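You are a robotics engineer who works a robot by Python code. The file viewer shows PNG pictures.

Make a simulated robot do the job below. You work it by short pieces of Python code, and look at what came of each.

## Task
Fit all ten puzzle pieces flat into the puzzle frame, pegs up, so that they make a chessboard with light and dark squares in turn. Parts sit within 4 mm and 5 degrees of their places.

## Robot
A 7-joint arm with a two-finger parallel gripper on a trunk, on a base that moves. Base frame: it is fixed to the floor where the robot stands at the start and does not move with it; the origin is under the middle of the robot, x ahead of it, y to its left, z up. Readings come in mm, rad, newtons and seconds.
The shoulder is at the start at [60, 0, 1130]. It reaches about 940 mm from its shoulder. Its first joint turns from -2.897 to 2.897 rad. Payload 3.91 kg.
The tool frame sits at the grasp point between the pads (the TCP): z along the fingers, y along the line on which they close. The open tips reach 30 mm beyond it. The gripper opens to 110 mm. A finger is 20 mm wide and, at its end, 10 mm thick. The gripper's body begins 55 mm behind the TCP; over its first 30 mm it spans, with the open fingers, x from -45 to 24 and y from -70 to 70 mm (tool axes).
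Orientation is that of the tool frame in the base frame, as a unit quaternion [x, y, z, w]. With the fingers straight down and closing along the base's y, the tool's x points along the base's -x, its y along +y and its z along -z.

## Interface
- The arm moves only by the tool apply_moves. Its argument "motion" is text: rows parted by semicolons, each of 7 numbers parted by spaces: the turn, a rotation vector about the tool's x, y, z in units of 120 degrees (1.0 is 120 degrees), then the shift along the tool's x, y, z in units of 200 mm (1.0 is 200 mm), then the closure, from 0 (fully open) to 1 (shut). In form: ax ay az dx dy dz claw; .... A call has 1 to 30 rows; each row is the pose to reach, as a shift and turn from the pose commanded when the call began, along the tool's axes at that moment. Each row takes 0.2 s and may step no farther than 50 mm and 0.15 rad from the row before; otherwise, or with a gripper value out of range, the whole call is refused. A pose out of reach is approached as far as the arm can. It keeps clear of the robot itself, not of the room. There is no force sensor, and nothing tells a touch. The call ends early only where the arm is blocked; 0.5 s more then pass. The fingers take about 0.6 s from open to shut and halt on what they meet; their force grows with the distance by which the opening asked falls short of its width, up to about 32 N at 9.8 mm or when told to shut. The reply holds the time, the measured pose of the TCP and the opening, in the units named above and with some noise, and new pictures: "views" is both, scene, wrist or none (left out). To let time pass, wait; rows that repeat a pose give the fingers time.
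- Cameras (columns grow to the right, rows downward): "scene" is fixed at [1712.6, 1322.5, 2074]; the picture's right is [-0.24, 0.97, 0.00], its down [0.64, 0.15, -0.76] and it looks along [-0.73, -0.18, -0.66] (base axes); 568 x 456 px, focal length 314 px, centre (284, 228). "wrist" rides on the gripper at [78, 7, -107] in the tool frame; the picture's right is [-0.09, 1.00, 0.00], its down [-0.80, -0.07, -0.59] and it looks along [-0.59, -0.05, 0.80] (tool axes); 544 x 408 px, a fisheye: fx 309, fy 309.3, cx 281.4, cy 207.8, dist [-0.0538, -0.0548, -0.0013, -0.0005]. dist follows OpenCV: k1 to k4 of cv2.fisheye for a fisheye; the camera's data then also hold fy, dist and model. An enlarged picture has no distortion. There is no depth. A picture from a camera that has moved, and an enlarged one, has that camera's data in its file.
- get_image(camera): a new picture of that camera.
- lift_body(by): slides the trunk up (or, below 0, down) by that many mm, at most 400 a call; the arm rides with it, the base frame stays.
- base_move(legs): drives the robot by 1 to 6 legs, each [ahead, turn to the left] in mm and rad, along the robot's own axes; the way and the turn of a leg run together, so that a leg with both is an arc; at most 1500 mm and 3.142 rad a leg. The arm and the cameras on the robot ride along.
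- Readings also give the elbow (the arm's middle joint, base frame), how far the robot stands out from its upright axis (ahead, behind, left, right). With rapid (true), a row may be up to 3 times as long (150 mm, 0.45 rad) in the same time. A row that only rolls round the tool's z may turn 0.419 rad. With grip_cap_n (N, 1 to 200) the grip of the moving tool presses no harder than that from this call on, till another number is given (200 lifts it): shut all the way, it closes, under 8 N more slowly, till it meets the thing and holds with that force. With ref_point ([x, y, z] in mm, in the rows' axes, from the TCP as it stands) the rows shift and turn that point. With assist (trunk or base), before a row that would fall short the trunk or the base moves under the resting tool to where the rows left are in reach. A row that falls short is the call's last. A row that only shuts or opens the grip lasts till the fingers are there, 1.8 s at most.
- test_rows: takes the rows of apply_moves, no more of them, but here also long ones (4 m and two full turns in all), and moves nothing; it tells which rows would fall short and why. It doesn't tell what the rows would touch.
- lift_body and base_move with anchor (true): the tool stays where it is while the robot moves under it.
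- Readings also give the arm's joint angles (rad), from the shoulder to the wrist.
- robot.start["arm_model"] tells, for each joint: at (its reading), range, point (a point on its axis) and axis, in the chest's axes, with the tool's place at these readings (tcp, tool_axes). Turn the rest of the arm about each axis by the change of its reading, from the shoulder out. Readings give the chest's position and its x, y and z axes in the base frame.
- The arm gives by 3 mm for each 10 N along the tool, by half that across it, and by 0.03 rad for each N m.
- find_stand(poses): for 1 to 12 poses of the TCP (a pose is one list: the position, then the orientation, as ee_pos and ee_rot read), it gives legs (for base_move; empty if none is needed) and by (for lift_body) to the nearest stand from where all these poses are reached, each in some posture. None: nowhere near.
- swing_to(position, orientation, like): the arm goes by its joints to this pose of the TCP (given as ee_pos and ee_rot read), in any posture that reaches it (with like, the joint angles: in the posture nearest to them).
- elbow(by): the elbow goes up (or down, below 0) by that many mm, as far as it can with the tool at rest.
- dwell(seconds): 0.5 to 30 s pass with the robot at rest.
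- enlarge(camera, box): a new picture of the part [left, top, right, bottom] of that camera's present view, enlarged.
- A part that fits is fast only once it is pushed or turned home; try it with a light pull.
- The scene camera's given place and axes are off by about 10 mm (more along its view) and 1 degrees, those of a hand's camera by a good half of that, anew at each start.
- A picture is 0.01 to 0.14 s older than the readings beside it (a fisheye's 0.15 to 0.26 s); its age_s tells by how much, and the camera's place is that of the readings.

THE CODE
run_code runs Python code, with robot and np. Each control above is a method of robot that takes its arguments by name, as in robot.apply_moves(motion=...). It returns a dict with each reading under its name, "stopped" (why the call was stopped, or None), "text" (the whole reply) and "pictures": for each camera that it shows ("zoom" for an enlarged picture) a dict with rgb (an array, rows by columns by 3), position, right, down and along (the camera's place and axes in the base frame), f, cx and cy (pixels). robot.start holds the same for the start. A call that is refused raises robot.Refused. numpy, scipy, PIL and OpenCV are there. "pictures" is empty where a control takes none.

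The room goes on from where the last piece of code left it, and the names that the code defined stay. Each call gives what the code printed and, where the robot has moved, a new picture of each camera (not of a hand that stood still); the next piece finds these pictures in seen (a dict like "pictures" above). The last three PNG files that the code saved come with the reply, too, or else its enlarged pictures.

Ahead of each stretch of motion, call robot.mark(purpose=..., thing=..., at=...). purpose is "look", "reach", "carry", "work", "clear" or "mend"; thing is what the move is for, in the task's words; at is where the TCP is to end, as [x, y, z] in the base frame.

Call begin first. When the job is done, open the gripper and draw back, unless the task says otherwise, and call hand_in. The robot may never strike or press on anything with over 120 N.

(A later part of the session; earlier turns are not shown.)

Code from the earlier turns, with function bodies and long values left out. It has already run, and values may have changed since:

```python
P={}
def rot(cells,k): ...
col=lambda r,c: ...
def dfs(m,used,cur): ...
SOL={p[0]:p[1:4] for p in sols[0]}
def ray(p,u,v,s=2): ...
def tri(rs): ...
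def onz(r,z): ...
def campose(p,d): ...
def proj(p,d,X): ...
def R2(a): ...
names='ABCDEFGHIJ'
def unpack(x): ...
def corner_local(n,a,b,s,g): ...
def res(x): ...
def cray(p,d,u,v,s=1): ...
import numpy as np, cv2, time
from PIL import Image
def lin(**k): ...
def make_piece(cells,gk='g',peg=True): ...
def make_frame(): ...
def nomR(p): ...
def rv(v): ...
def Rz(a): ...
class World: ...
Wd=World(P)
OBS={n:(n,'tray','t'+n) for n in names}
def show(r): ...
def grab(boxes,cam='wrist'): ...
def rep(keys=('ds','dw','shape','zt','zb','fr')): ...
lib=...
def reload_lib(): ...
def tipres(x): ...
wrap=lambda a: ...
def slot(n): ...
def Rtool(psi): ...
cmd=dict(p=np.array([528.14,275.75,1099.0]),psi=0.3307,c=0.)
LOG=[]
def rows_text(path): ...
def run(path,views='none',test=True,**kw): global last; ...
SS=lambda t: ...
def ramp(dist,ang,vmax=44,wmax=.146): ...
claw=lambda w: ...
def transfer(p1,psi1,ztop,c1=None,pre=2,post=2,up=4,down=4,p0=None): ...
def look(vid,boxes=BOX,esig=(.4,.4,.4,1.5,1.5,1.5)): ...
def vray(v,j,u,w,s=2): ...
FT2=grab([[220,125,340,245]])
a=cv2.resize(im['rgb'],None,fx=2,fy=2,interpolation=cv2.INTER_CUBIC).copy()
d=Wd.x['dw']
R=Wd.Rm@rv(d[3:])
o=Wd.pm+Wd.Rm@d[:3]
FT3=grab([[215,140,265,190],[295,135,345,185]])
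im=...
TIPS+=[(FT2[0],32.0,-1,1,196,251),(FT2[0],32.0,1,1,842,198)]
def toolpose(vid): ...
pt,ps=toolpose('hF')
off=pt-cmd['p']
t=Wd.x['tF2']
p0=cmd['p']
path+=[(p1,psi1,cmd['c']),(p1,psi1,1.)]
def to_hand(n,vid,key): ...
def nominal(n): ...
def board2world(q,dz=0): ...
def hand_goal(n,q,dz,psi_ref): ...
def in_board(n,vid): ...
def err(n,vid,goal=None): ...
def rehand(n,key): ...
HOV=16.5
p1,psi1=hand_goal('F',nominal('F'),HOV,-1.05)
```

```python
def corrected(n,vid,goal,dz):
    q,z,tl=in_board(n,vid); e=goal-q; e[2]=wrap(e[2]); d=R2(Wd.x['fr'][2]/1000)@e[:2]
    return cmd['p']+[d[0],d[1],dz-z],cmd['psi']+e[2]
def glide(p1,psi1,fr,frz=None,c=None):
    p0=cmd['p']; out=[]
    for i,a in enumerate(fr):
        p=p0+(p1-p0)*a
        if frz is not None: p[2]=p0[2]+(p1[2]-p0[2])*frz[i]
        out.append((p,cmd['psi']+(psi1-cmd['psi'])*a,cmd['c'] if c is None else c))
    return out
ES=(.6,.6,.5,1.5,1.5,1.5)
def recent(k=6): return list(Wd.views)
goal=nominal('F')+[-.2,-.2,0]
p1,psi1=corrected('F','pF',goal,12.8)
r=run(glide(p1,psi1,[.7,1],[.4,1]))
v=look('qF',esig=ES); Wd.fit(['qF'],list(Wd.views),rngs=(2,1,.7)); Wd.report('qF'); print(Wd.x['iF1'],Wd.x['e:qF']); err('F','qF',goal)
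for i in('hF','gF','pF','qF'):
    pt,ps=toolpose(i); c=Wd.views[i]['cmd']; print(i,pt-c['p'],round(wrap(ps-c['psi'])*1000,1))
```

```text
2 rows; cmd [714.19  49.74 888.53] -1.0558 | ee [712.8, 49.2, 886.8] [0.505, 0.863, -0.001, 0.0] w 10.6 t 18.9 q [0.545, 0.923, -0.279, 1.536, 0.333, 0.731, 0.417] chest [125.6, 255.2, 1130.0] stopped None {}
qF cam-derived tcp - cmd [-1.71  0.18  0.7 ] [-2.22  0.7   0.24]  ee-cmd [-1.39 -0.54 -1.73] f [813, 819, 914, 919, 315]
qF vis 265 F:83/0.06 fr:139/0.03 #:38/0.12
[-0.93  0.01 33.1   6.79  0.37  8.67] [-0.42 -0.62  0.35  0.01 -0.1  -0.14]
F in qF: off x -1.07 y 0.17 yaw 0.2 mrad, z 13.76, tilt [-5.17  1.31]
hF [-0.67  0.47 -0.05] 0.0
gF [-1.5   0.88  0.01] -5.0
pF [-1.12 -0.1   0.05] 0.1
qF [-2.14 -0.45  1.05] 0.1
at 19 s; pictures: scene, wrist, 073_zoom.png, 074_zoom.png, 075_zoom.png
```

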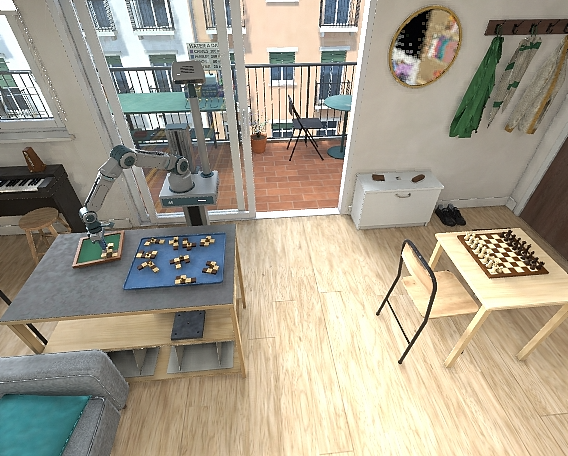

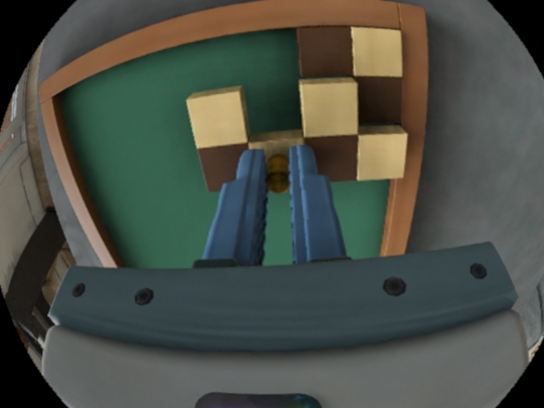

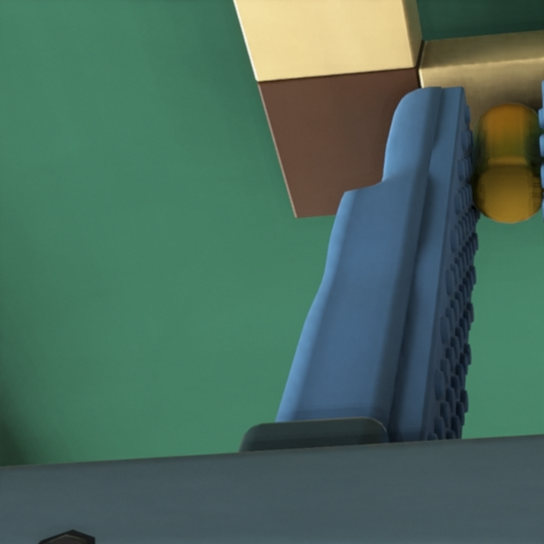

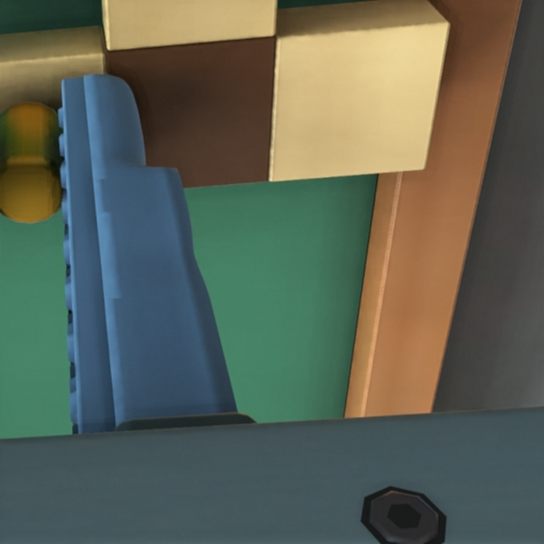

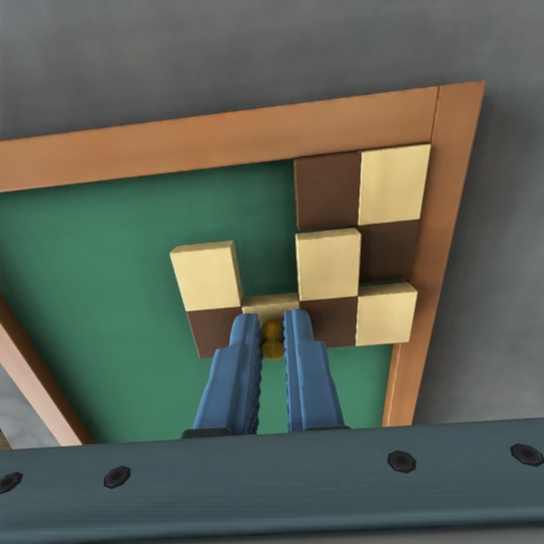

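```python
time.sleep(1.0)
v=look('q2F',esig=ES); Wd.fit(['q2F'],list(Wd.views),rngs=(1,.7)); Wd.report('q2F'); err('F','q2F',goal); err('F','qF',goal); err('F','pF',goal)
print(v['ims'][0]['position'],Wd.views['qF']['ims'][0]['position'],v['ims'][0]['age_s'])
for c,l in LOG: print(l['joint angles'],l['elbow'],l['trunk travel left (down, up)'],l['robot x, y, heading'])
print(r['text'])
Wd.draw('q2F',1,'o1.png',1)
```

```text
q2F cam-derived tcp - cmd [-1.71  0.18  0.7 ] [-2.22  0.7   0.24]  ee-cmd [-1.39 -0.54 -1.73] f [813, 819, 914, 919, 315]
q2F vis 265 F:83/0.07 fr:139/0.03 #:38/0.14
F in q2F: off x -1.08 y 0.15 yaw 0.3 mrad, z 13.73, tilt [-5.42  0.78]
F in qF: off x -1.08 y 0.15 yaw 0.3 mrad, z 13.73, tilt [-5.41  0.78]
F in pF: off x -1.57 y 0.34 yaw -0.6 mrad, z 16.45, tilt [-5.8   0.58]
[680.3 120.5 996.3] [680.3 120.5 996.3] 0.215
[-0.321, 0.826, 0.012, 1.656, -0.019, 0.661, 0.346] [423.5, 461.0, 1360.0] [-575.0, 35.0] [122.1, 256.1, 0.324]
[-0.274, 0.831, 0.017, 1.782, -0.031, 0.532, 0.288] [432.0, 443.5, 1357.5] [-575.0, 35.0] [122.1, 256.1, 0.324]
[0.545, 0.915, -0.281, 1.541, 0.332, 0.733, 0.417] [498.1, 195.8, 1332.6] [-575.0, 35.0] [122.1, 256.1, 0.324]
[0.545, 0.923, -0.279, 1.536, 0.333, 0.731, 0.417] [496.4, 193.5, 1330.8] [-575.0, 35.0] [122.1, 256.1, 0.324]
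clock: 18.9
ee_pos: [712.8, 49.2, 886.8]
ee_rot: [0.505, 0.863, -0.001, 0.0]
grip_width: 10.6
joint angles: [0.545, 0.923, -0.279, 1.536, 0.333, 0.731, 0.417]
elbow: [496.4, 193.5, 1330.8]
joints allow a turn about the tool's z of: [3.142, -4.363]
trunk travel left (down, up): [-575.0, 35.0]
robot x, y, heading: [122.1, 256.1, 0.324]
stands out: [549.0, 255.0, 258.0, 445.0]
chest position: [125.6, 255.2, 1130.0]
chest axes: [[0.9466, 0.3224, -0.0002], [-0.3224, 0.9466, 0.0001], [0.0002, -0.0001, 1.0]]
at 19 s; pictures: o1.png
```

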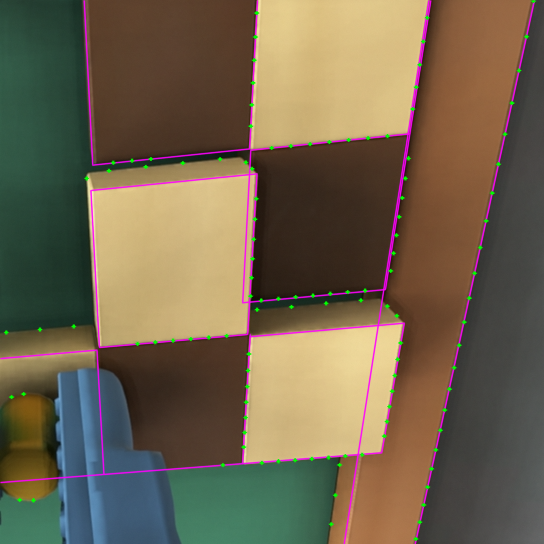

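```python
del Wd.views['q2F']
r=robot.dwell(seconds=.5); last=r; print(r['ee_pos'],r['joint angles'],r['clock'])
v=look('q3F',esig=ES); Wd.fit(['q3F'],list(Wd.views),rngs=(2,1,.7)); Wd.report('q3F'); err('F','q3F',goal); err('F','qF',goal)
print(v['ims'][0]['position'],v['ims'][0]['age_s'])
for i in('pF','qF','q3F'):
    pt,ps=toolpose(i); c=Wd.views[i]['cmd']; print(i,pt-c['p'],round(wrap(ps-c['psi'])*1000,1))
Wd.draw('q3F',1,'o1.png',1)
```

```text
[712.7, 49.2, 886.9] [0.545, 0.923, -0.279, 1.536, 0.333, 0.731, 0.417] 19.4
q3F cam-derived tcp - cmd [-1.78  0.18  0.71] [-2.23  0.41  0.23]  ee-cmd [-1.49 -0.54 -1.63] f [813, 819, 914, 919, 315]
q3F vis 264 F:83/0.06 fr:138/0.05 #:36/0.08
F in q3F: off x -0.49 y -0.08 yaw 0.4 mrad, z 12.60, tilt [-6.25  0.54]
F in qF: off x -1.08 y 0.16 yaw 0.4 mrad, z 13.75, tilt [-5.56  0.53]
[680.2 120.5 996.3] 0.225
pF [-1.19  0.02  0.2 ] 0.1
qF [-2.2  -0.33  1.2 ] 0.1
q3F [-1.59 -0.26  0.05] 0.2
at 19 s; pictures: scene, wrist, o1.png
```

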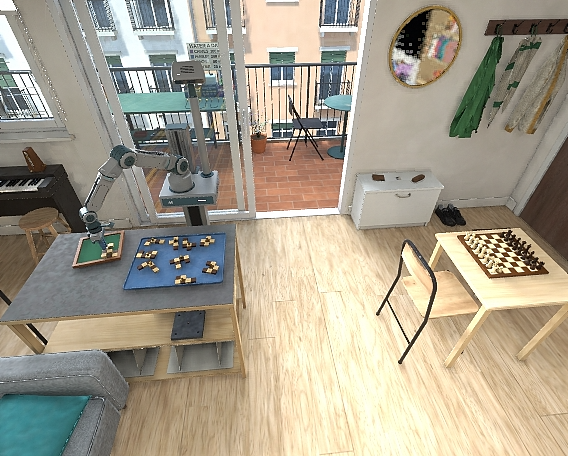

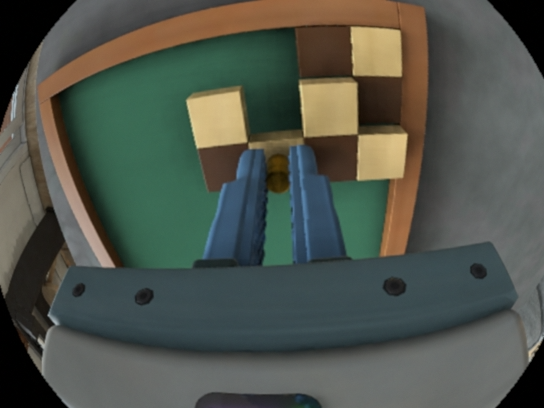

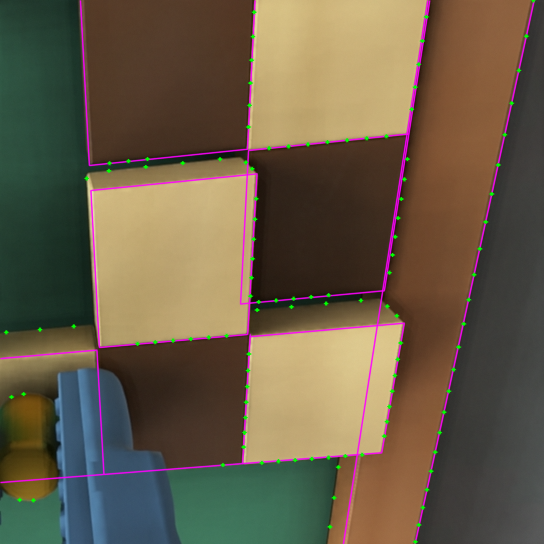

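```python
del Wd.views['qF']
for i in('hF','gF','pF'): Wd.prior['e:'+i]=(np.zeros(6),np.array([.8,.8,1.,2,2,2]))
p1,psi1=corrected('F','q3F',goal,-.3)
r=run(glide(p1,psi1,[.9,1,1,1],[.12,.5,.86,1]))
def settle():
    global last
    last=robot.dwell(seconds=.5)
settle(); rehand('F','iF2')
v=look('dF',esig=ES); Wd.fit(['dF'],list(Wd.views),rngs=(2,1,.7)); Wd.report('dF'); err('F','dF',goal); print(Wd.x['iF1'],Wd.x['iF2'])
def offs(L):
    for i in L:
        pt,ps=toolpose(i); c=Wd.views[i]['cmd']; print(i,'true-cmd',pt-c['p'],round(wrap(ps-c['psi'])*1000,1))
offs(['pF','q3F','dF']); rep()
Wd.draw('dF',1,'o1.png'); Image.fromarray(v['ims'][1]['rgb']).resize((1088,1088),Image.LANCZOS).save('o2.png')
```

```text
4 rows; cmd [714.57  50.06 875.63] -1.0562 | ee [713.2, 50.2, 876.5] [0.505, 0.863, 0.0, -0.001] w 10.6 t 20.4 q [0.548, 0.946, -0.272, 1.531, 0.339, 0.714, 0.414] chest [125.5, 255.3, 1130.1] stopped None {}
dF cam-derived tcp - cmd [-2.01 -1.01  0.18] [-2.8   2.61  0.51]  ee-cmd [-1.27 -0.06  0.87] f [813, 819, 914, 919, 315]
dF vis 234 F:70/0.06 fr:120/0.05 #:42/0.22
F in dF: off x -0.12 y 0.23 yaw 3.5 mrad, z -0.07, tilt [-7.5  -2.92]
[-0.83  0.03 32.98  7.26  0.54  8.36] [-0.8   0.01 32.99 10.79  3.96 11.  ]
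pF true-cmd [-1.48 -0.35  0.54] -0.4
q3F true-cmd [-1.84 -0.59  0.33] -0.2
dF true-cmd [-1.92 -0.46  0.43] 0.7
ds [  1.05   1.77 -14.55  14.64   3.53   6.19] [1.72 1.37 2.15 0.55 0.89 0.68]
dw [ 1.61  2.04 10.52  8.62 -0.86 -1.51] [0.18 0.32 0.59 1.04 1.   1.  ]
shape [ 26.02   0.44  11.61 104.39 120.32   9.67  16.98   5.84  17.3   -0.02] [0.03 0.02 0.1  0.12 0.14 0.21 0.28 0.08 0.23 0.08]
zt [837.27] [0.69]
zb [1.87] [0.18]
fr [698.93  -4.36 522.86 841.27] [0.38 0.37 1.1  0.68]
at 21 s; pictures: scene, wrist, o1.png, o2.png
```

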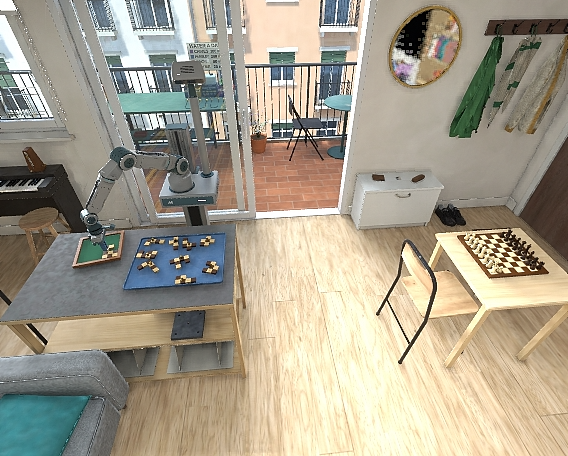

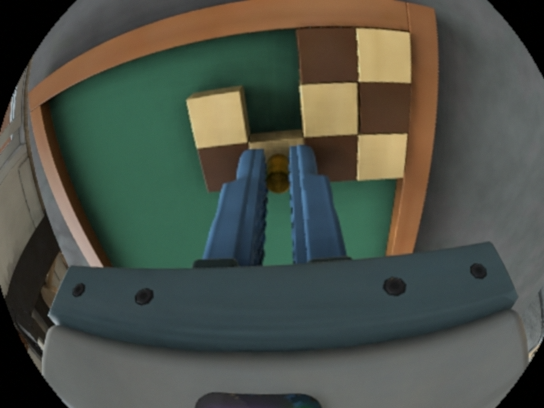

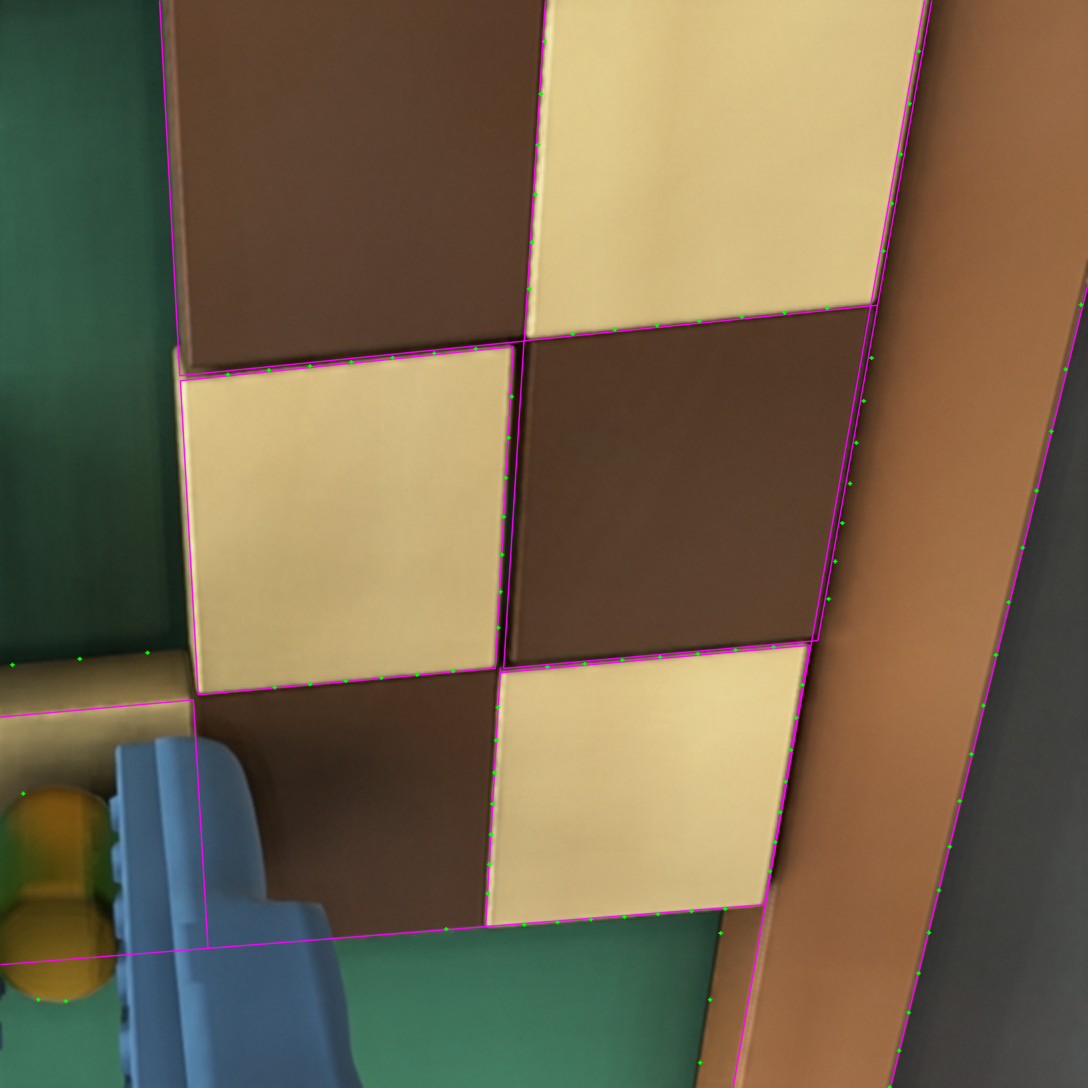

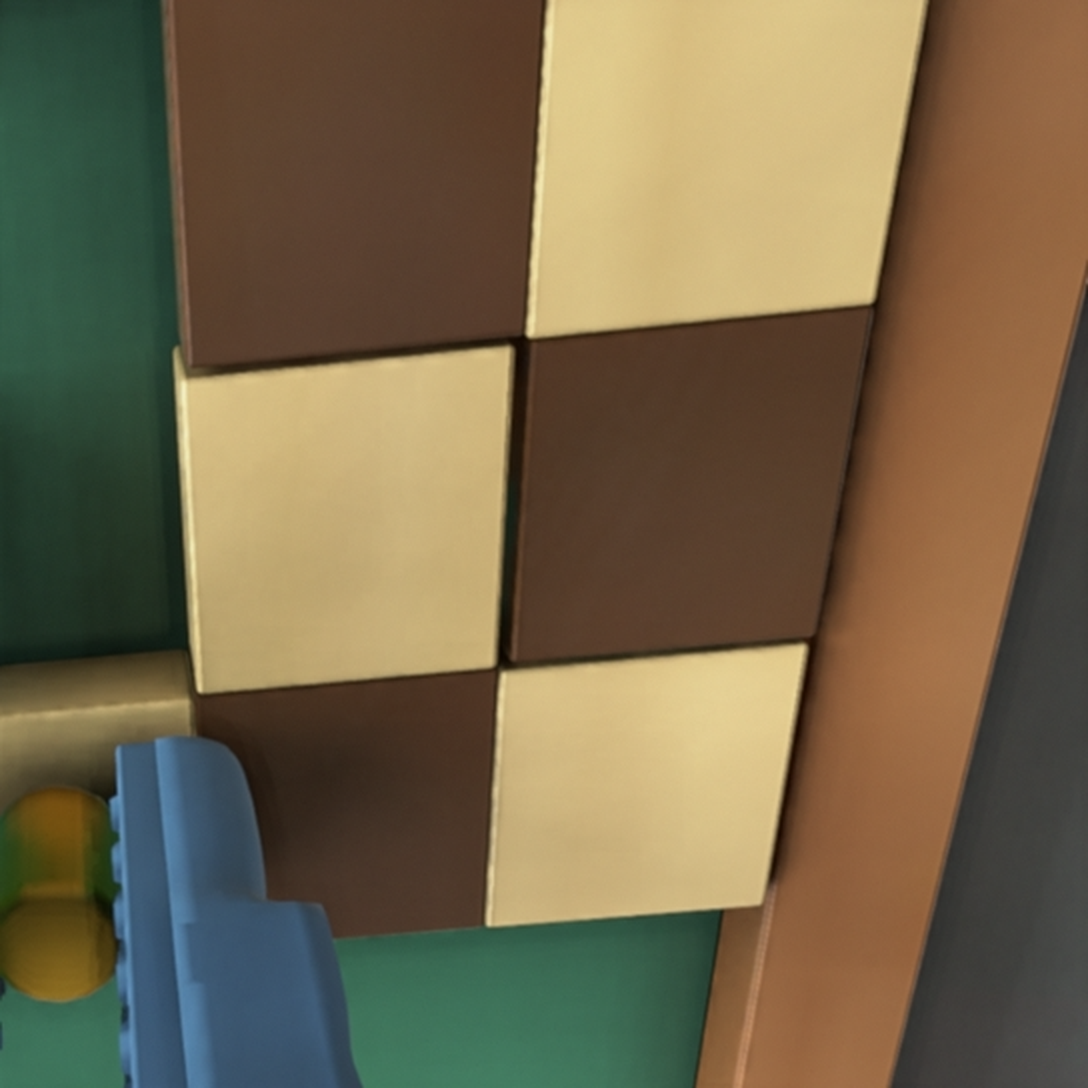

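```python
# finer edge model: seams inside a piece, and dark gaps between neighbours
lib=lib.replace("s.G['#']=make_piece([(3.5,3.5,'L'),(2.5,3.5,'D'),(3.5,2.5,'D')],'gf',False)","s.G['#']=make_piece([(3.5,3.5,'L'),(2.5,3.5,'D'),(3.5,2.5,'D')],'g',False)")
lib=lib.replace("            edges.append((np.array([*a,z1]),np.array([*b,z1]),'in' if inner else 'top',7))",
"""            sh_=np.array([lin(gf=dr),lin(gf=dc),lin()])*(-1 if ch=='L' else 1)*inner
            edges.append((np.array([*a,z1])+sh_,np.array([*b,z1])+sh_,'in' if inner else 'top',7))""")
lib=lib.replace("eps=(0.12/q[:,2])","eps=(np.where(K=='in',.3,.12)/q[:,2])")
lib=lib.replace("        dc=COLS[mat[1]]-COLS[mat[0]]; vis&=","""        Xw=q@R.T+o; gap=np.zeros(N,bool); inside=np.zeros(N,bool)
        for i,ob in enumerate(v['obs']):
            if ob[1]=='tray': continue
            Ro,p=s.pose(ob,v,x); Xl=(Xw-p)@Ro
            for lo,hi,m in s.G[ob[0]]['boxes']:
                if m==MID['green']: continue
                gap|=(oi!=i)&((Xl>lo@th-[2.2,2.2,1])&(Xl<hi@th+[2.2,2.2,3.5])).all(1)
        own0=(oid[0]==oi)&(face[0]==2)&(mat[0]==MID['L'])&(np.abs(tb[0]-dist)<1.2)&(oid[2]==oi)&(mat[2]==MID['L'])
        own1=(oid[1]==oi)&(face[1]==2)&(mat[1]==MID['L'])&(np.abs(tb[1]-dist)<1.2)&(oid[3]==oi)&(mat[3]==MID['L'])
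        gv=gap&(K=='top')&(own0!=own1)&(mat!=MID['X']).all(0)&(mat!=MID['brass']).all(0)
        vis=np.where(gap&(K!='in'),gv,vis); mat[1][gv&own0]=MID['D']; mat[0][gv&own1]=MID['D']
        dc=COLS[mat[1]]-COLS[mat[0]]; vis&=""")
reload_lib(); Wd.G=World(P).G
Wd.x['shape'][9]=.1; Wd.prior['shape'][0][9]=.1
for k in('iF0','iF1','iF2'):
    Wd.prior[k][0][3:5]=0; Wd.prior[k][1][3:5]=4
Wd.fit(list(Wd.views),rngs=(1,.7)); rep()
for i in Wd.views: Wd.report(i)
for i in('pF','q3F','dF'): err('F',i)
print(Wd.x['iF0'],Wd.x['iF1'],Wd.x['iF2']); offs(['hF','gF','pF','q3F','dF'])
def to_board(n,vid):
    q,z,tl=in_board(n,vid); Wd.add('b'+n,[q[0],q[1],0,0,0,q[2]*1000],[.3,.3,.1,1,1,5]); OBS[n]=(n,'board','b'+n)
OFFT=np.array([-1.3,.8,.1]); OPEN=claw(26)
def go_pick(n,psi,prev=None):
    t=Wd.x[OBS[n][2]]; p1=np.array([t[0],t[1],Wd.x['zt'][0]+56])-OFFT
    psi=t[2]/1000+np.round((psi-t[2]/1000)/(np.pi/2))*np.pi/2
    if prev:
        robot.mark(purpose='clear',thing=f'puzzle piece {prev}',at=cmd['p'].tolist())
        run([(cmd['p'],cmd['psi'],OPEN)],test=False)
    robot.mark(purpose='reach',thing=f'puzzle piece {n}, by its peg',at=(p1-[0,0,23]).tolist())
    run(transfer(p1,psi,922,post=1,up=4,down=4))
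    vid='h'+n; look(vid,esig=(.8,.8,1,2,2,2))
    Wd.fit([vid],rngs=(3,1.5,.7),free=lambda k:k=='e:'+vid); Wd.report(vid); offs([vid]); Wd.draw(vid,4,'o1.png',1.5)
to_board('F','dF'); go_pick('H',.64,'F')
```

```text
ds [  0.64   1.55 -13.92  14.6    3.6    6.16] [1.71 1.38 2.09 0.55 0.88 0.68]
dw [ 1.76  2.   10.48  8.41 -1.72 -1.9 ] [0.18 0.32 0.59 1.03 0.98 0.99]
shape [ 26.01   0.43  11.6  104.32 120.22   9.68  17.05   5.85  17.27   0.06] [0.03 0.02 0.1  0.12 0.13 0.21 0.28 0.08 0.23 0.02]
zt [837.4] [0.69]
zb [2.04] [0.15]
fr [698.82  -4.26 522.84 841.42] [0.38 0.36 1.09 0.68]
s0 vis 1650 A:109/0.10 B:106/0.11 C:123/0.11 D:118/0.11 E:140/0.09 F:134/0.08 G:124/0.09 H:132/0.08 I:141/0.08 J:126/0.10 fr:271/0.07 #:30/0.07
w0 vis 392 A:98/0.16 B:105/0.13 C:38/0.11 E:10/0.22 H:55/0.14 fr:75/0.02
w1 vis 1025 A:123/0.08 B:113/0.07 C:70/0.09 D:128/0.08 E:148/0.08 F:26/0.15 G:132/0.10 H:89/0.05 fr:180/0.05
hF vis 369 C:43/0.17 D:45/0.16 F:126/0.08 H:125/0.09 I:12/0.06
gF vis 342 C:80/0.14 D:78/0.10 F:83/0.05 H:85/0.07
pF vis 260 F:81/0.06 fr:134/0.04 #:39/0.05
q3F vis 231 F:75/0.05 fr:127/0.05 #:28/0.05
dF vis 223 F:84/0.06 fr:109/0.04 #:28/0.05
F in pF: off x -1.60 y 0.11 yaw -1.8 mrad, z 16.17, tilt [-0.97  1.1 ]
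F in q3F: off x -0.53 y -0.33 yaw -0.8 mrad, z 12.29, tilt [-1.39  1.39]
F in dF: off x -0.28 y -0.06 yaw 1.3 mrad, z -0.15, tilt [0.41 1.64]
[-0.69  0.21 32.72  2.15 -0.97  6.46] [-0.83  0.06 32.91  2.9   0.44  7.15] [-0.75  0.07 32.81  2.63 -0.66  9.27]
hF true-cmd [-0.53  0.29  0.18] -0.2
gF true-cmd [-1.41  0.73  0.3 ] -5.2
pF true-cmd [-1.36 -0.21  0.29] -0.2
q3F true-cmd [-1.78 -0.5   0.13] -0.1
dF true-cmd [-1.99 -0.52  0.49] 0.3
1 rows; cmd [714.57  50.06 875.63] -1.0562 | ee [712.6, 49.1, 875.3] [0.505, 0.863, -0.001, 0.0] w 25.6 t 21.4 q [0.55, 0.948, -0.272, 1.531, 0.339, 0.712, 0.414] chest [125.4, 255.2, 1130.0] stopped None {}
17 rows; cmd [670.18 491.35 893.3 ] 0.6471 | ee [669.4, 491.6, 892.4] [-0.315, 0.949, -0.001, -0.002] w 25.6 t 25.2 q [-0.03, 0.817, 0.084, 1.717, -0.11, 0.614, -0.138] chest [125.5, 255.3, 1130.0] stopped None {}
hH cam-derived tcp - cmd [-1.46  0.48 -1.18] [-3.04  2.45 -6.99]  ee-cmd [-0.78  0.25 -0.9 ] f [813, 819, 914, 919, 315]
hH vis 240 B:7/0.07 C:65/0.10 G:41/0.08 H:91/0.07 I:7/0.12
hH true-cmd [-1.35  0.94  1.62] -3.2
at 25 s; pictures: scene, wrist, o1.png
```

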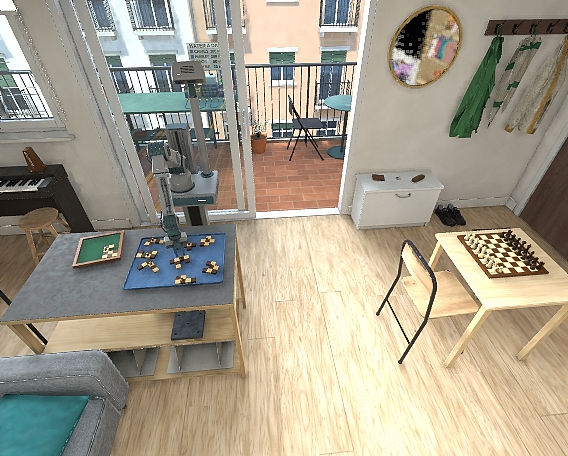

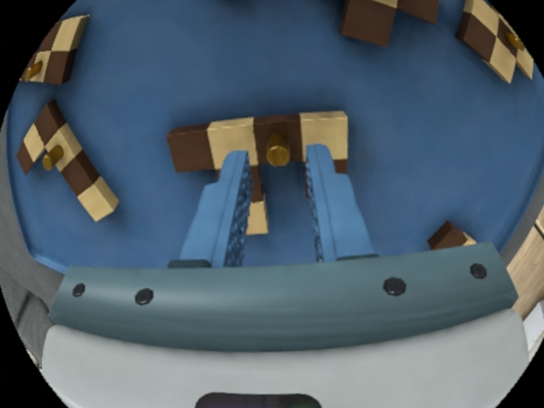

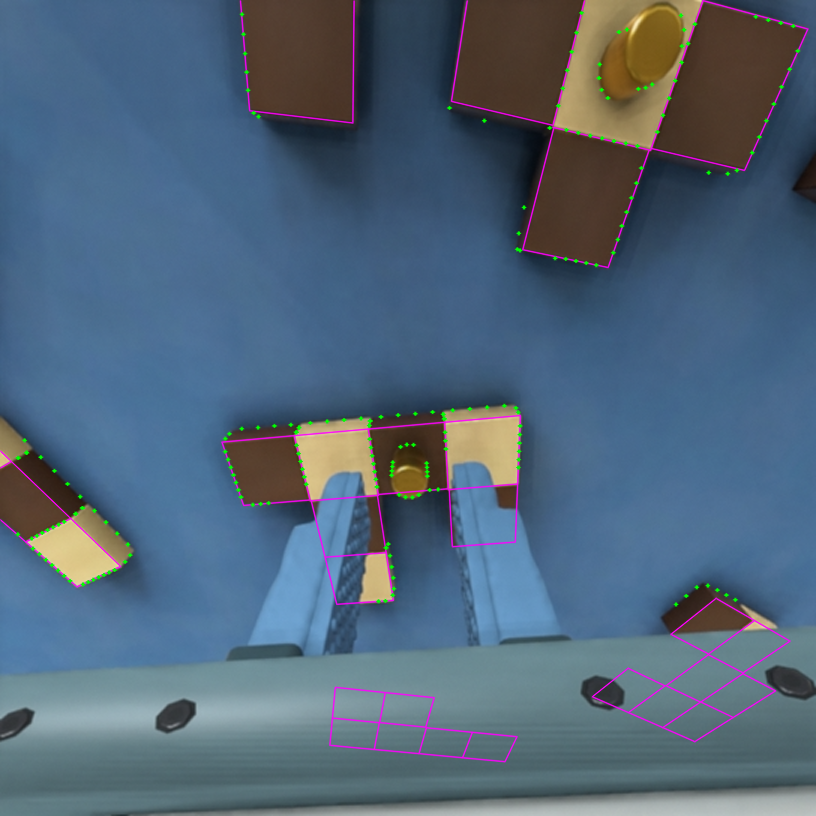

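```python
OFFB=np.array([-1.6,-.35,.2]); HOV=14.5
def grasp(n):
    pt,ps=toolpose('h'+n); t=Wd.x[OBS[n][2]]; d=t[:2]-pt[:2]; assert np.linalg.norm(d)<4,d
    p1=np.array([*(cmd['p'][:2]+d),Wd.x['zt'][0]+33-.2])
    robot.mark(purpose='reach',thing=f'puzzle piece {n}, by its peg',at=p1.tolist())
    r=run(glide(p1,cmd['psi'],[.7,1,1,1],[.25,.7,.95,1])+[(p1,cmd['psi'],1.)])
    assert 9<r['grip_width']<12.5,r['grip_width']
    vid='g'+n; look(vid,esig=(.8,.8,.8,2,2,2)); to_hand(n,vid,f'i{n}0'); Wd.prior[f'i{n}0'][1][3:5]=4; Wd.prior[f'i{n}0'][0][2]=32.8; Wd.prior[f'i{n}0'][1][2]=1
    Wd.fit([vid],rngs=(3,1.5,.7),free=lambda k:k in('e:'+vid,f'i{n}0')); Wd.report(vid); print('in hand',Wd.x[f'i{n}0']); offs([vid])
def rehand(n,key):
    Wd.add(key,Wd.x[OBS[n][2]],[1,.5,.4,3,3,30]); OBS[n]=(n,'hand',key)
def measure(n,vid,key=None):
    if key: rehand(n,key)
    look(vid,esig=ES); k1=OBS[n][2]
    Wd.fit([vid],rngs=(2.5,1.2,.7),free=lambda k:k in('e:'+vid,k1))
    Wd.report(vid); err(n,vid)
    keep=[i for i in Wd.views if i[0] in 'pqd' or i in('s0','w1')]+[i for i in Wd.views if i[0]=='g'][-3:]
    Wd.fit([vid],keep,rngs=(.7,),free=lambda k:k[0]!='t' and k not in('zt','ds'))
    Wd.report(vid); err(n,vid); print('in hand',Wd.x[k1]); offs([vid])
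    for m in names:
        if OBS[m][1]=='board':
            b=Wd.x[OBS[m][2]]; g=nominal(m); print('  placed',m,'off %.2f %.2f yaw %.1f'%(b[0]-g[0],b[1]-g[1],wrap(b[5]/1000-g[2])*1000),end=';')
    print(); Wd.draw(vid,4,'o1.png',1.5)
def carry(n,psi_ref,goal=None):
    goal=nominal(n) if goal is None else goal
    p1,psi1=hand_goal(n,goal,HOV,psi_ref); p1=p1-OFFB
    robot.mark(purpose='carry',thing=f'puzzle piece {n} into the frame',at=(p1-[0,0,HOV]).tolist())
    path=transfer(p1,psi1,932,post=3,down=5)
    if len(path)>30: run(path[:3],test=True); path=path[3:]
    run(path); settle(); measure(n,'p'+n,f'i{n}1')
def outline(n,q,ds=2.):
    s,g=Wd.x['shape'][:2]; th=Wd.th(Wd.x); pts=[]
    for A,B,k,_ in Wd.G[n]['edges']:
        if k=='top':
            a,b=(A@th)[:2],(B@th)[:2]; pts+=[a+(b-a)*t for t in np.linspace(0,1,7)]
    return np.array(pts)@R2(q[2]).T+q[:2]
def boxdist(n,q,pts):
    th=Wd.th(Wd.x); L=(pts-q[:2])@R2(q[2]); best=np.full(len(pts),1e9)
    for lo,hi,m in Wd.G[n]['boxes']:
        lo,hi=(lo@th)[:2],(hi@th)[:2]; d=np.maximum(lo-L,L-hi); best=np.minimum(best,np.where((d>0).any(1),np.linalg.norm(np.maximum(d,0),axis=1),d.max(1)))
    return best
def gaps(n,q):
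    pts=outline(n,q); out={'wall':float(Wd.x['shape'][3]-np.abs(pts).max())}
    for m in list(names)+['#']:
        if m!=n and OBS[m][1] in('board','fixed'):
            qm=np.zeros(3) if m=='#' else Wd.x[OBS[m][2]][[0,1,5]]*[1,1,.001]
            out[m]=float(min(boxdist(m,qm,pts).min(),boxdist(n,q,outline(m,qm)).min()))
    return {k:round(x,2) for k,x in out.items() if x<4}
grasp('H'); carry('H',-1.05); print('gaps now',gaps('H',in_board('H','pH')[0]),'nominal',gaps('H',nominal('H')))
Wd.draw('pH',0,'o2.png');Wd.draw('pH',1,'o3.png')
```

```text
5 rows; cmd [670.23 491.21 870.2 ] 0.6471 | ee [669.6, 490.9, 870.5] [-0.314, 0.949, -0.001, -0.001] w 10.2 t 26.7 q [-0.031, 0.864, 0.079, 1.709, -0.113, 0.576, -0.134] chest [125.4, 255.4, 1130.0] stopped None {}
gH cam-derived tcp - cmd [-1.02 -0.9  -0.46] [-2.42 -0.58 -3.84]  ee-cmd [-0.63 -0.31  0.3 ] f [813, 819, 914, 919, 315]
expected in hand [-0.87  1.75 32.34]
gH vis 160 B:5/0.15 C:41/0.11 G:27/0.08 H:68/0.03
in hand [-0.2  -0.07 32.54  0.56  0.24  7.93]
gH true-cmd [-0.86  0.25 -0.48] -5.5
19 rows; cmd [666.19  81.68 890.3 ] -1.0559 | ee [663.7, 81.0, 890.0] [0.505, 0.863, 0.001, 0.0] w 10.2 t 31.0 q [0.51, 0.815, -0.272, 1.773, 0.358, 0.6, 0.389] chest [125.5, 255.2, 1130.0] stopped None {}
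pH cam-derived tcp - cmd [-2.   -0.67  0.14] [ 1.39 -4.23 -2.72]  ee-cmd [-2.59 -0.08 -0.4 ] f [813, 819, 914, 919, 315]
pH vis 267 F:57/0.05 H:57/0.06 fr:115/0.06 #:28/0.05
H in pH: off x -0.49 y -0.11 yaw 2.9 mrad, z 14.05, tilt [-5.33  0.23]
pH vis 267 F:57/0.03 H:57/0.05 fr:115/0.04 #:28/0.02
H in pH: off x -0.53 y -0.13 yaw 2.5 mrad, z 14.03, tilt [-6.08  0.5 ]
in hand [-0.2   0.06 32.63  2.96  0.26 10.7 ]
pH true-cmd [-2.16 -0.76 -0.08] -0.7
  placed F off -0.39 -0.10 yaw 0.1;
gaps now {'wall': 0.73, 'F': 0.54, '#': 1.35} nominal {'wall': 0.69, 'F': 0.46, '#': 0.85}
at 31 s; pictures: scene, wrist, o1.png, o2.png, o3.png
```

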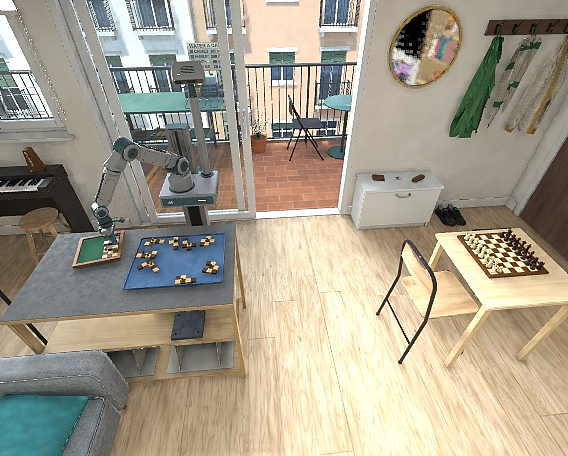

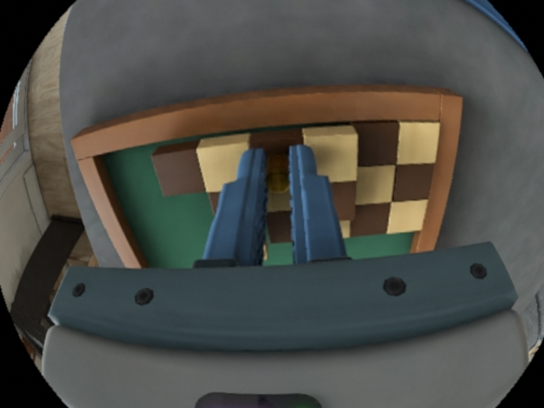

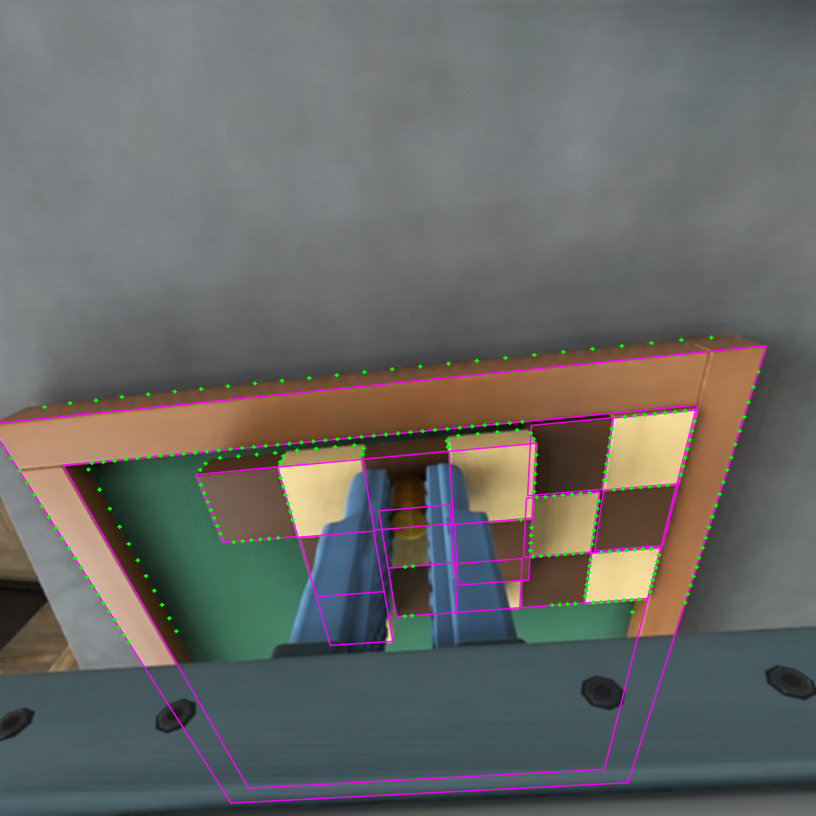

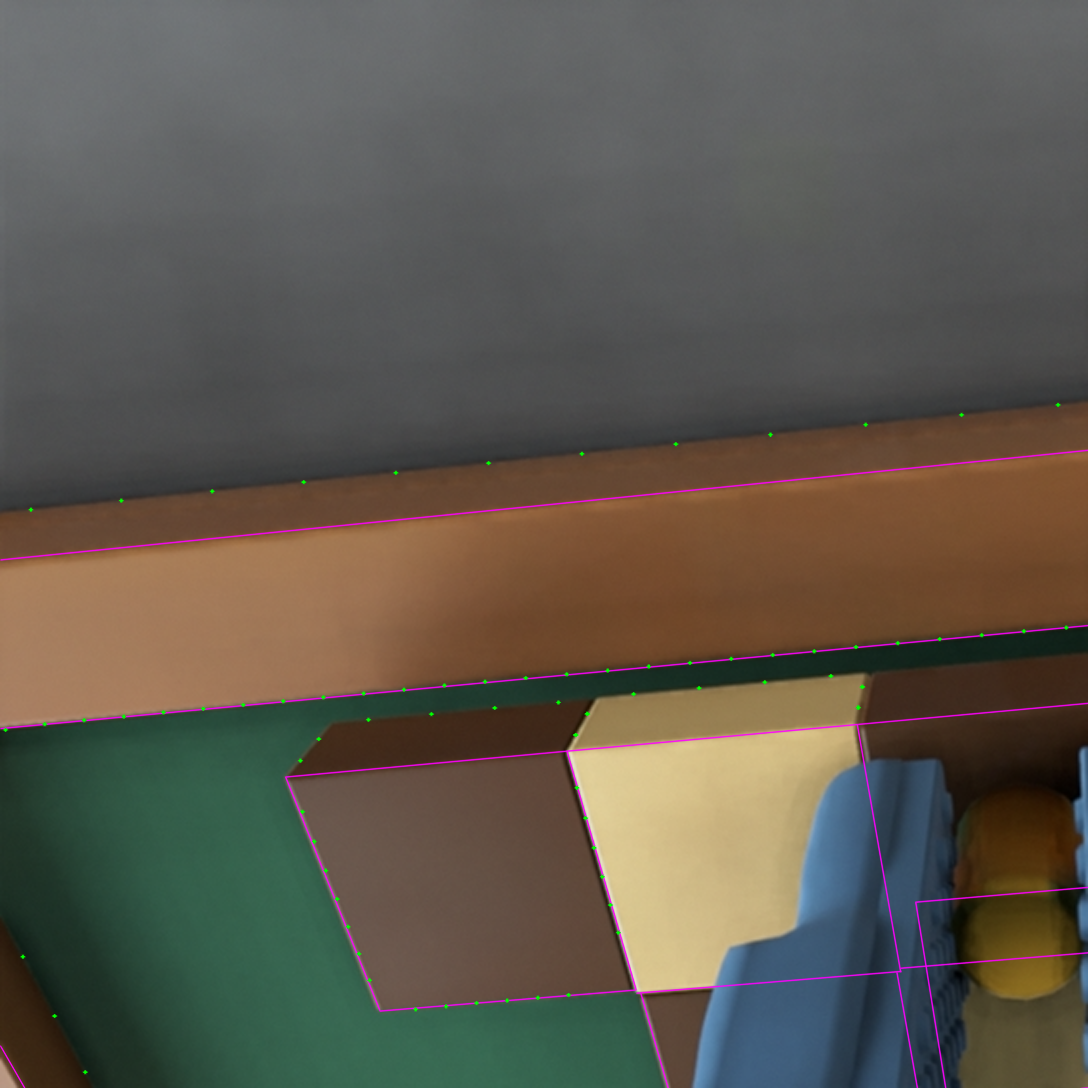

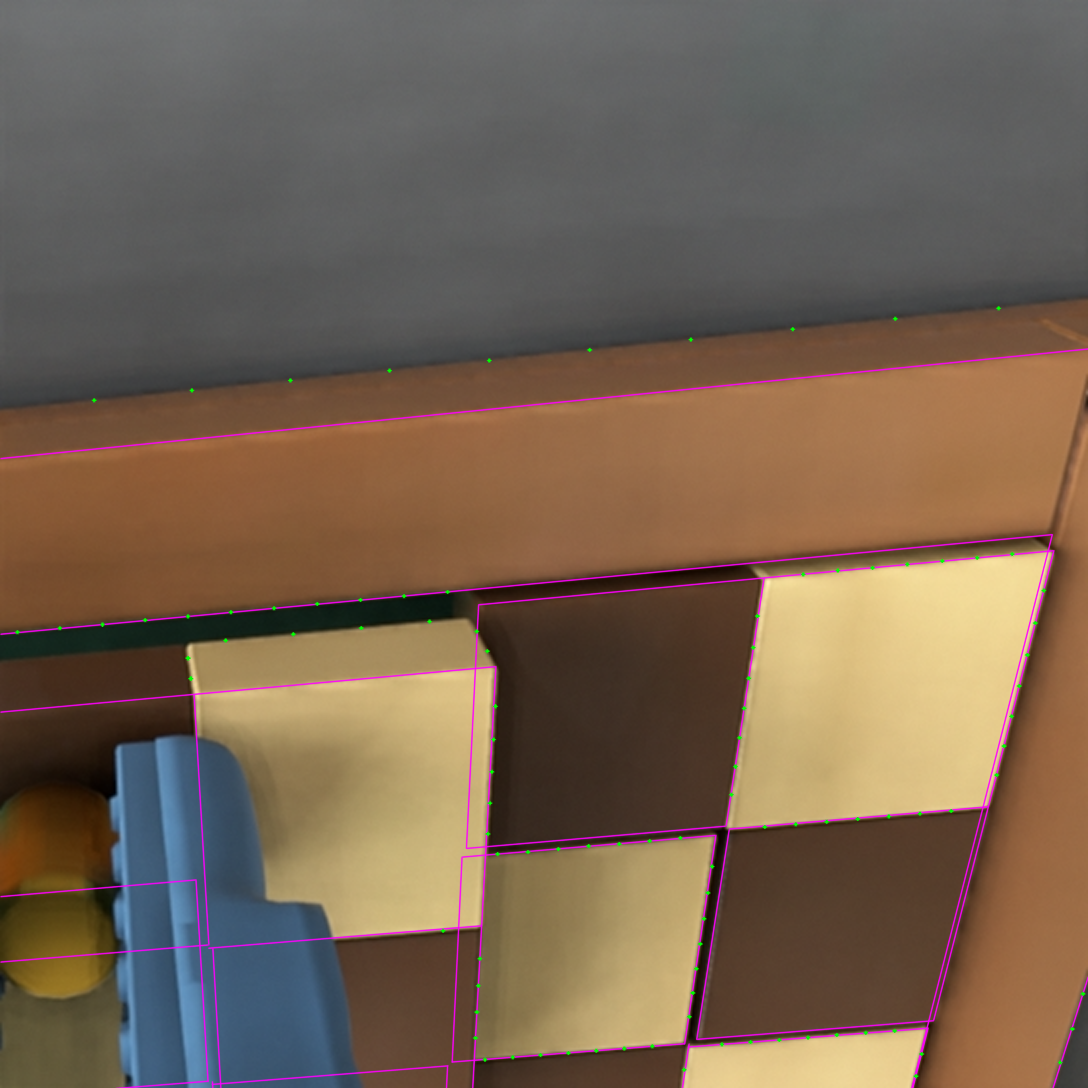

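```python
from scipy.optimize import minimize
def best_goal(n):
    q0=nominal(n)
    def cost(d):
        q=q0+d*[1,1,.02]; pts=outline(n,q); g=[Wd.x['shape'][3]+.1-np.abs(pts).max(1)]
        for m in list(names)+['#']:
            if m!=n and OBS[m][1] in('board','fixed'):
                qm=np.zeros(3) if m=='#' else Wd.x[OBS[m][2]][[0,1,5]]*[1,1,.001]; g.append(boxdist(m,qm,pts))
        g=np.concatenate(g); return np.log(np.exp(-g/.15).sum())*.15+1.2*(d@d)
    d=minimize(cost,np.zeros(3),method='Nelder-Mead',options=dict(initial_simplex=np.vstack([np.zeros(3),np.eye(3)*.2]),xatol=.01,fatol=1e-3)).x
    q=q0+d*[1,1,.02]; print('goal off',d*[1,1,20],'gaps',gaps(n,q)); return q
def insert(n,vid,goal,gain=1.2):
    p1,psi1=corrected(n,vid,goal,-.4); p1[:2]=cmd['p'][:2]+(p1-cmd['p'])[:2]*gain
    robot.mark(purpose='carry',thing=f'puzzle piece {n} into the frame',at=p1.tolist())
    run(glide(p1,psi1,[1,1,1,1,1],[.05,.2,.52,.86,1])); settle(); measure(n,'d'+n,f'i{n}2')
    q,z,tl=in_board(n,'d'+n); print('gaps',gaps(n,q)); return abs(z)<.6 and np.abs(tl).max()<20
g=best_goal('H'); print(insert('H','pH',g))
```

```text
goal off [-0.21 -0.04 -0.87] gaps {'wall': 0.67, 'F': 0.53, '#': 1.05}
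5 rows; cmd [666.47  81.96 875.88] -1.0592 | ee [663.8, 81.0, 876.5] [0.505, 0.863, 0.001, 0.0] w 10.2 t 32.9 q [0.517, 0.843, -0.26, 1.77, 0.367, 0.572, 0.382] chest [125.5, 255.2, 1130.0] stopped None {}
dH cam-derived tcp - cmd [-1.71 -1.17 -0.43] [ 1.52 -1.65  2.78]  ee-cmd [-2.57 -0.96  0.52] f [813, 819, 914, 919, 315]
dH vis 192 F:44/0.06 H:41/0.08 fr:76/0.09 #:28/0.06
H in dH: off x -0.34 y 0.56 yaw 1.9 mrad, z -0.10, tilt [-6.18 -1.09]
dH vis 192 F:44/0.05 H:41/0.08 fr:76/0.07 #:28/0.04
H in dH: off x -0.26 y 0.55 yaw 2.0 mrad, z -0.12, tilt [-5.92 -0.76]
in hand [-0.11  0.08 32.55  4.01 -0.09 10.09]
dH true-cmd [-2.45 -0.48  0.1 ] 2.8
  placed F off -0.24 -0.09 yaw -0.8;
gaps {'wall': 0.07, 'F': 0.73, '#': 1.08}
True
at 33 s; pictures: scene, wrist, o1.png
```

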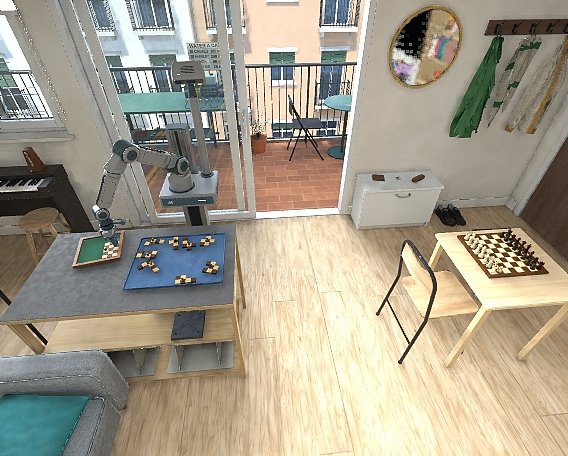

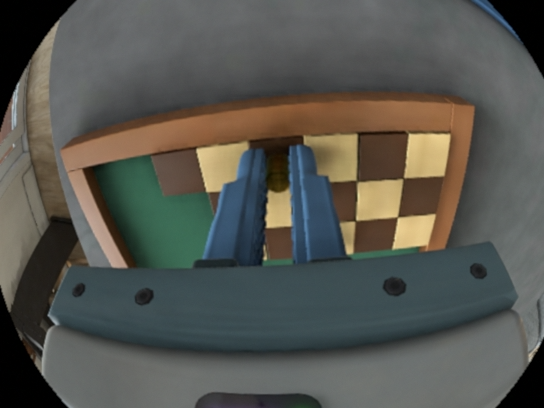

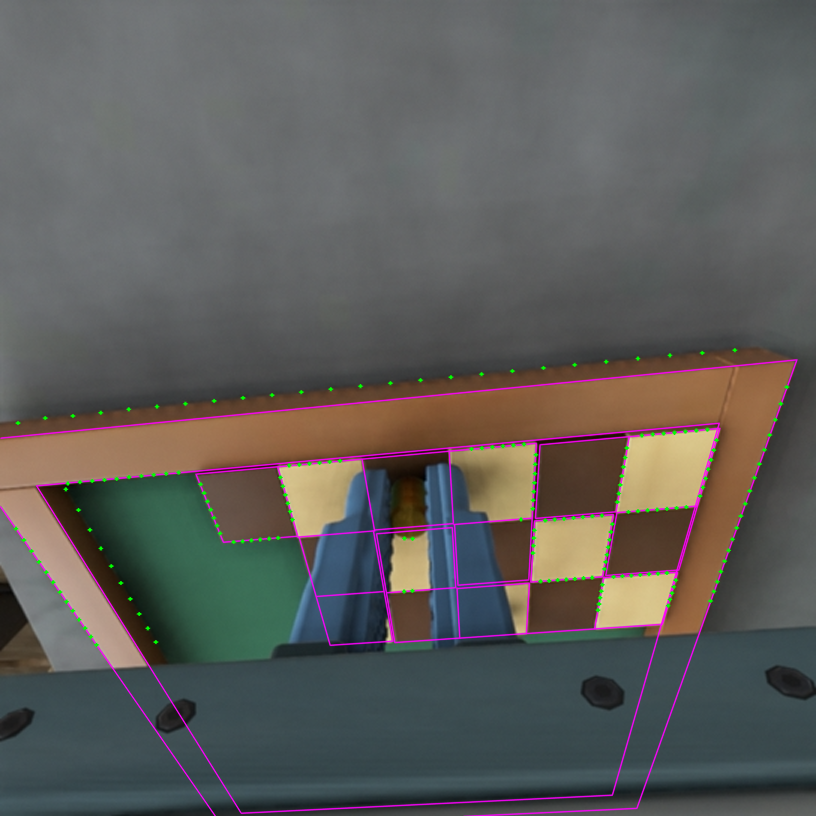

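```python
OFFB=np.array([-2.0,-.6,.1]); OFFT=np.array([-1.1,.5,0.])
to_board('H','dH'); go_pick('D',1.78,'H')
```

```text
1 rows; cmd [666.47  81.96 875.88] -1.0592 | ee [663.9, 80.9, 876.2] [0.506, 0.862, 0.001, 0.0] w 25.6 t 33.9 q [0.515, 0.845, -0.264, 1.768, 0.367, 0.576, 0.387] chest [125.4, 255.2, 1130.0] stopped None {}
25 rows; cmd [502.46 572.36 893.4 ] 1.7795 | ee [500.5, 573.1, 893.9] [0.776, -0.631, 0.001, 0.002] w 25.6 t 39.4 q [-0.173, 0.691, 0.304, 2.066, -0.457, 0.45, -0.621] chest [125.3, 255.4, 1130.0] stopped None {}
hD cam-derived tcp - cmd [0.55 0.31 0.25] [-2.16  0.75 -1.45]  ee-cmd [-1.96  0.74  0.5 ] f [813, 819, 914, 919, 315]
hD vis 207 C:65/0.09 D:108/0.08 I:20/0.17
hD true-cmd [-1.76  1.21  0.77] 0.0
at 39 s; pictures: scene, wrist, o1.png
```

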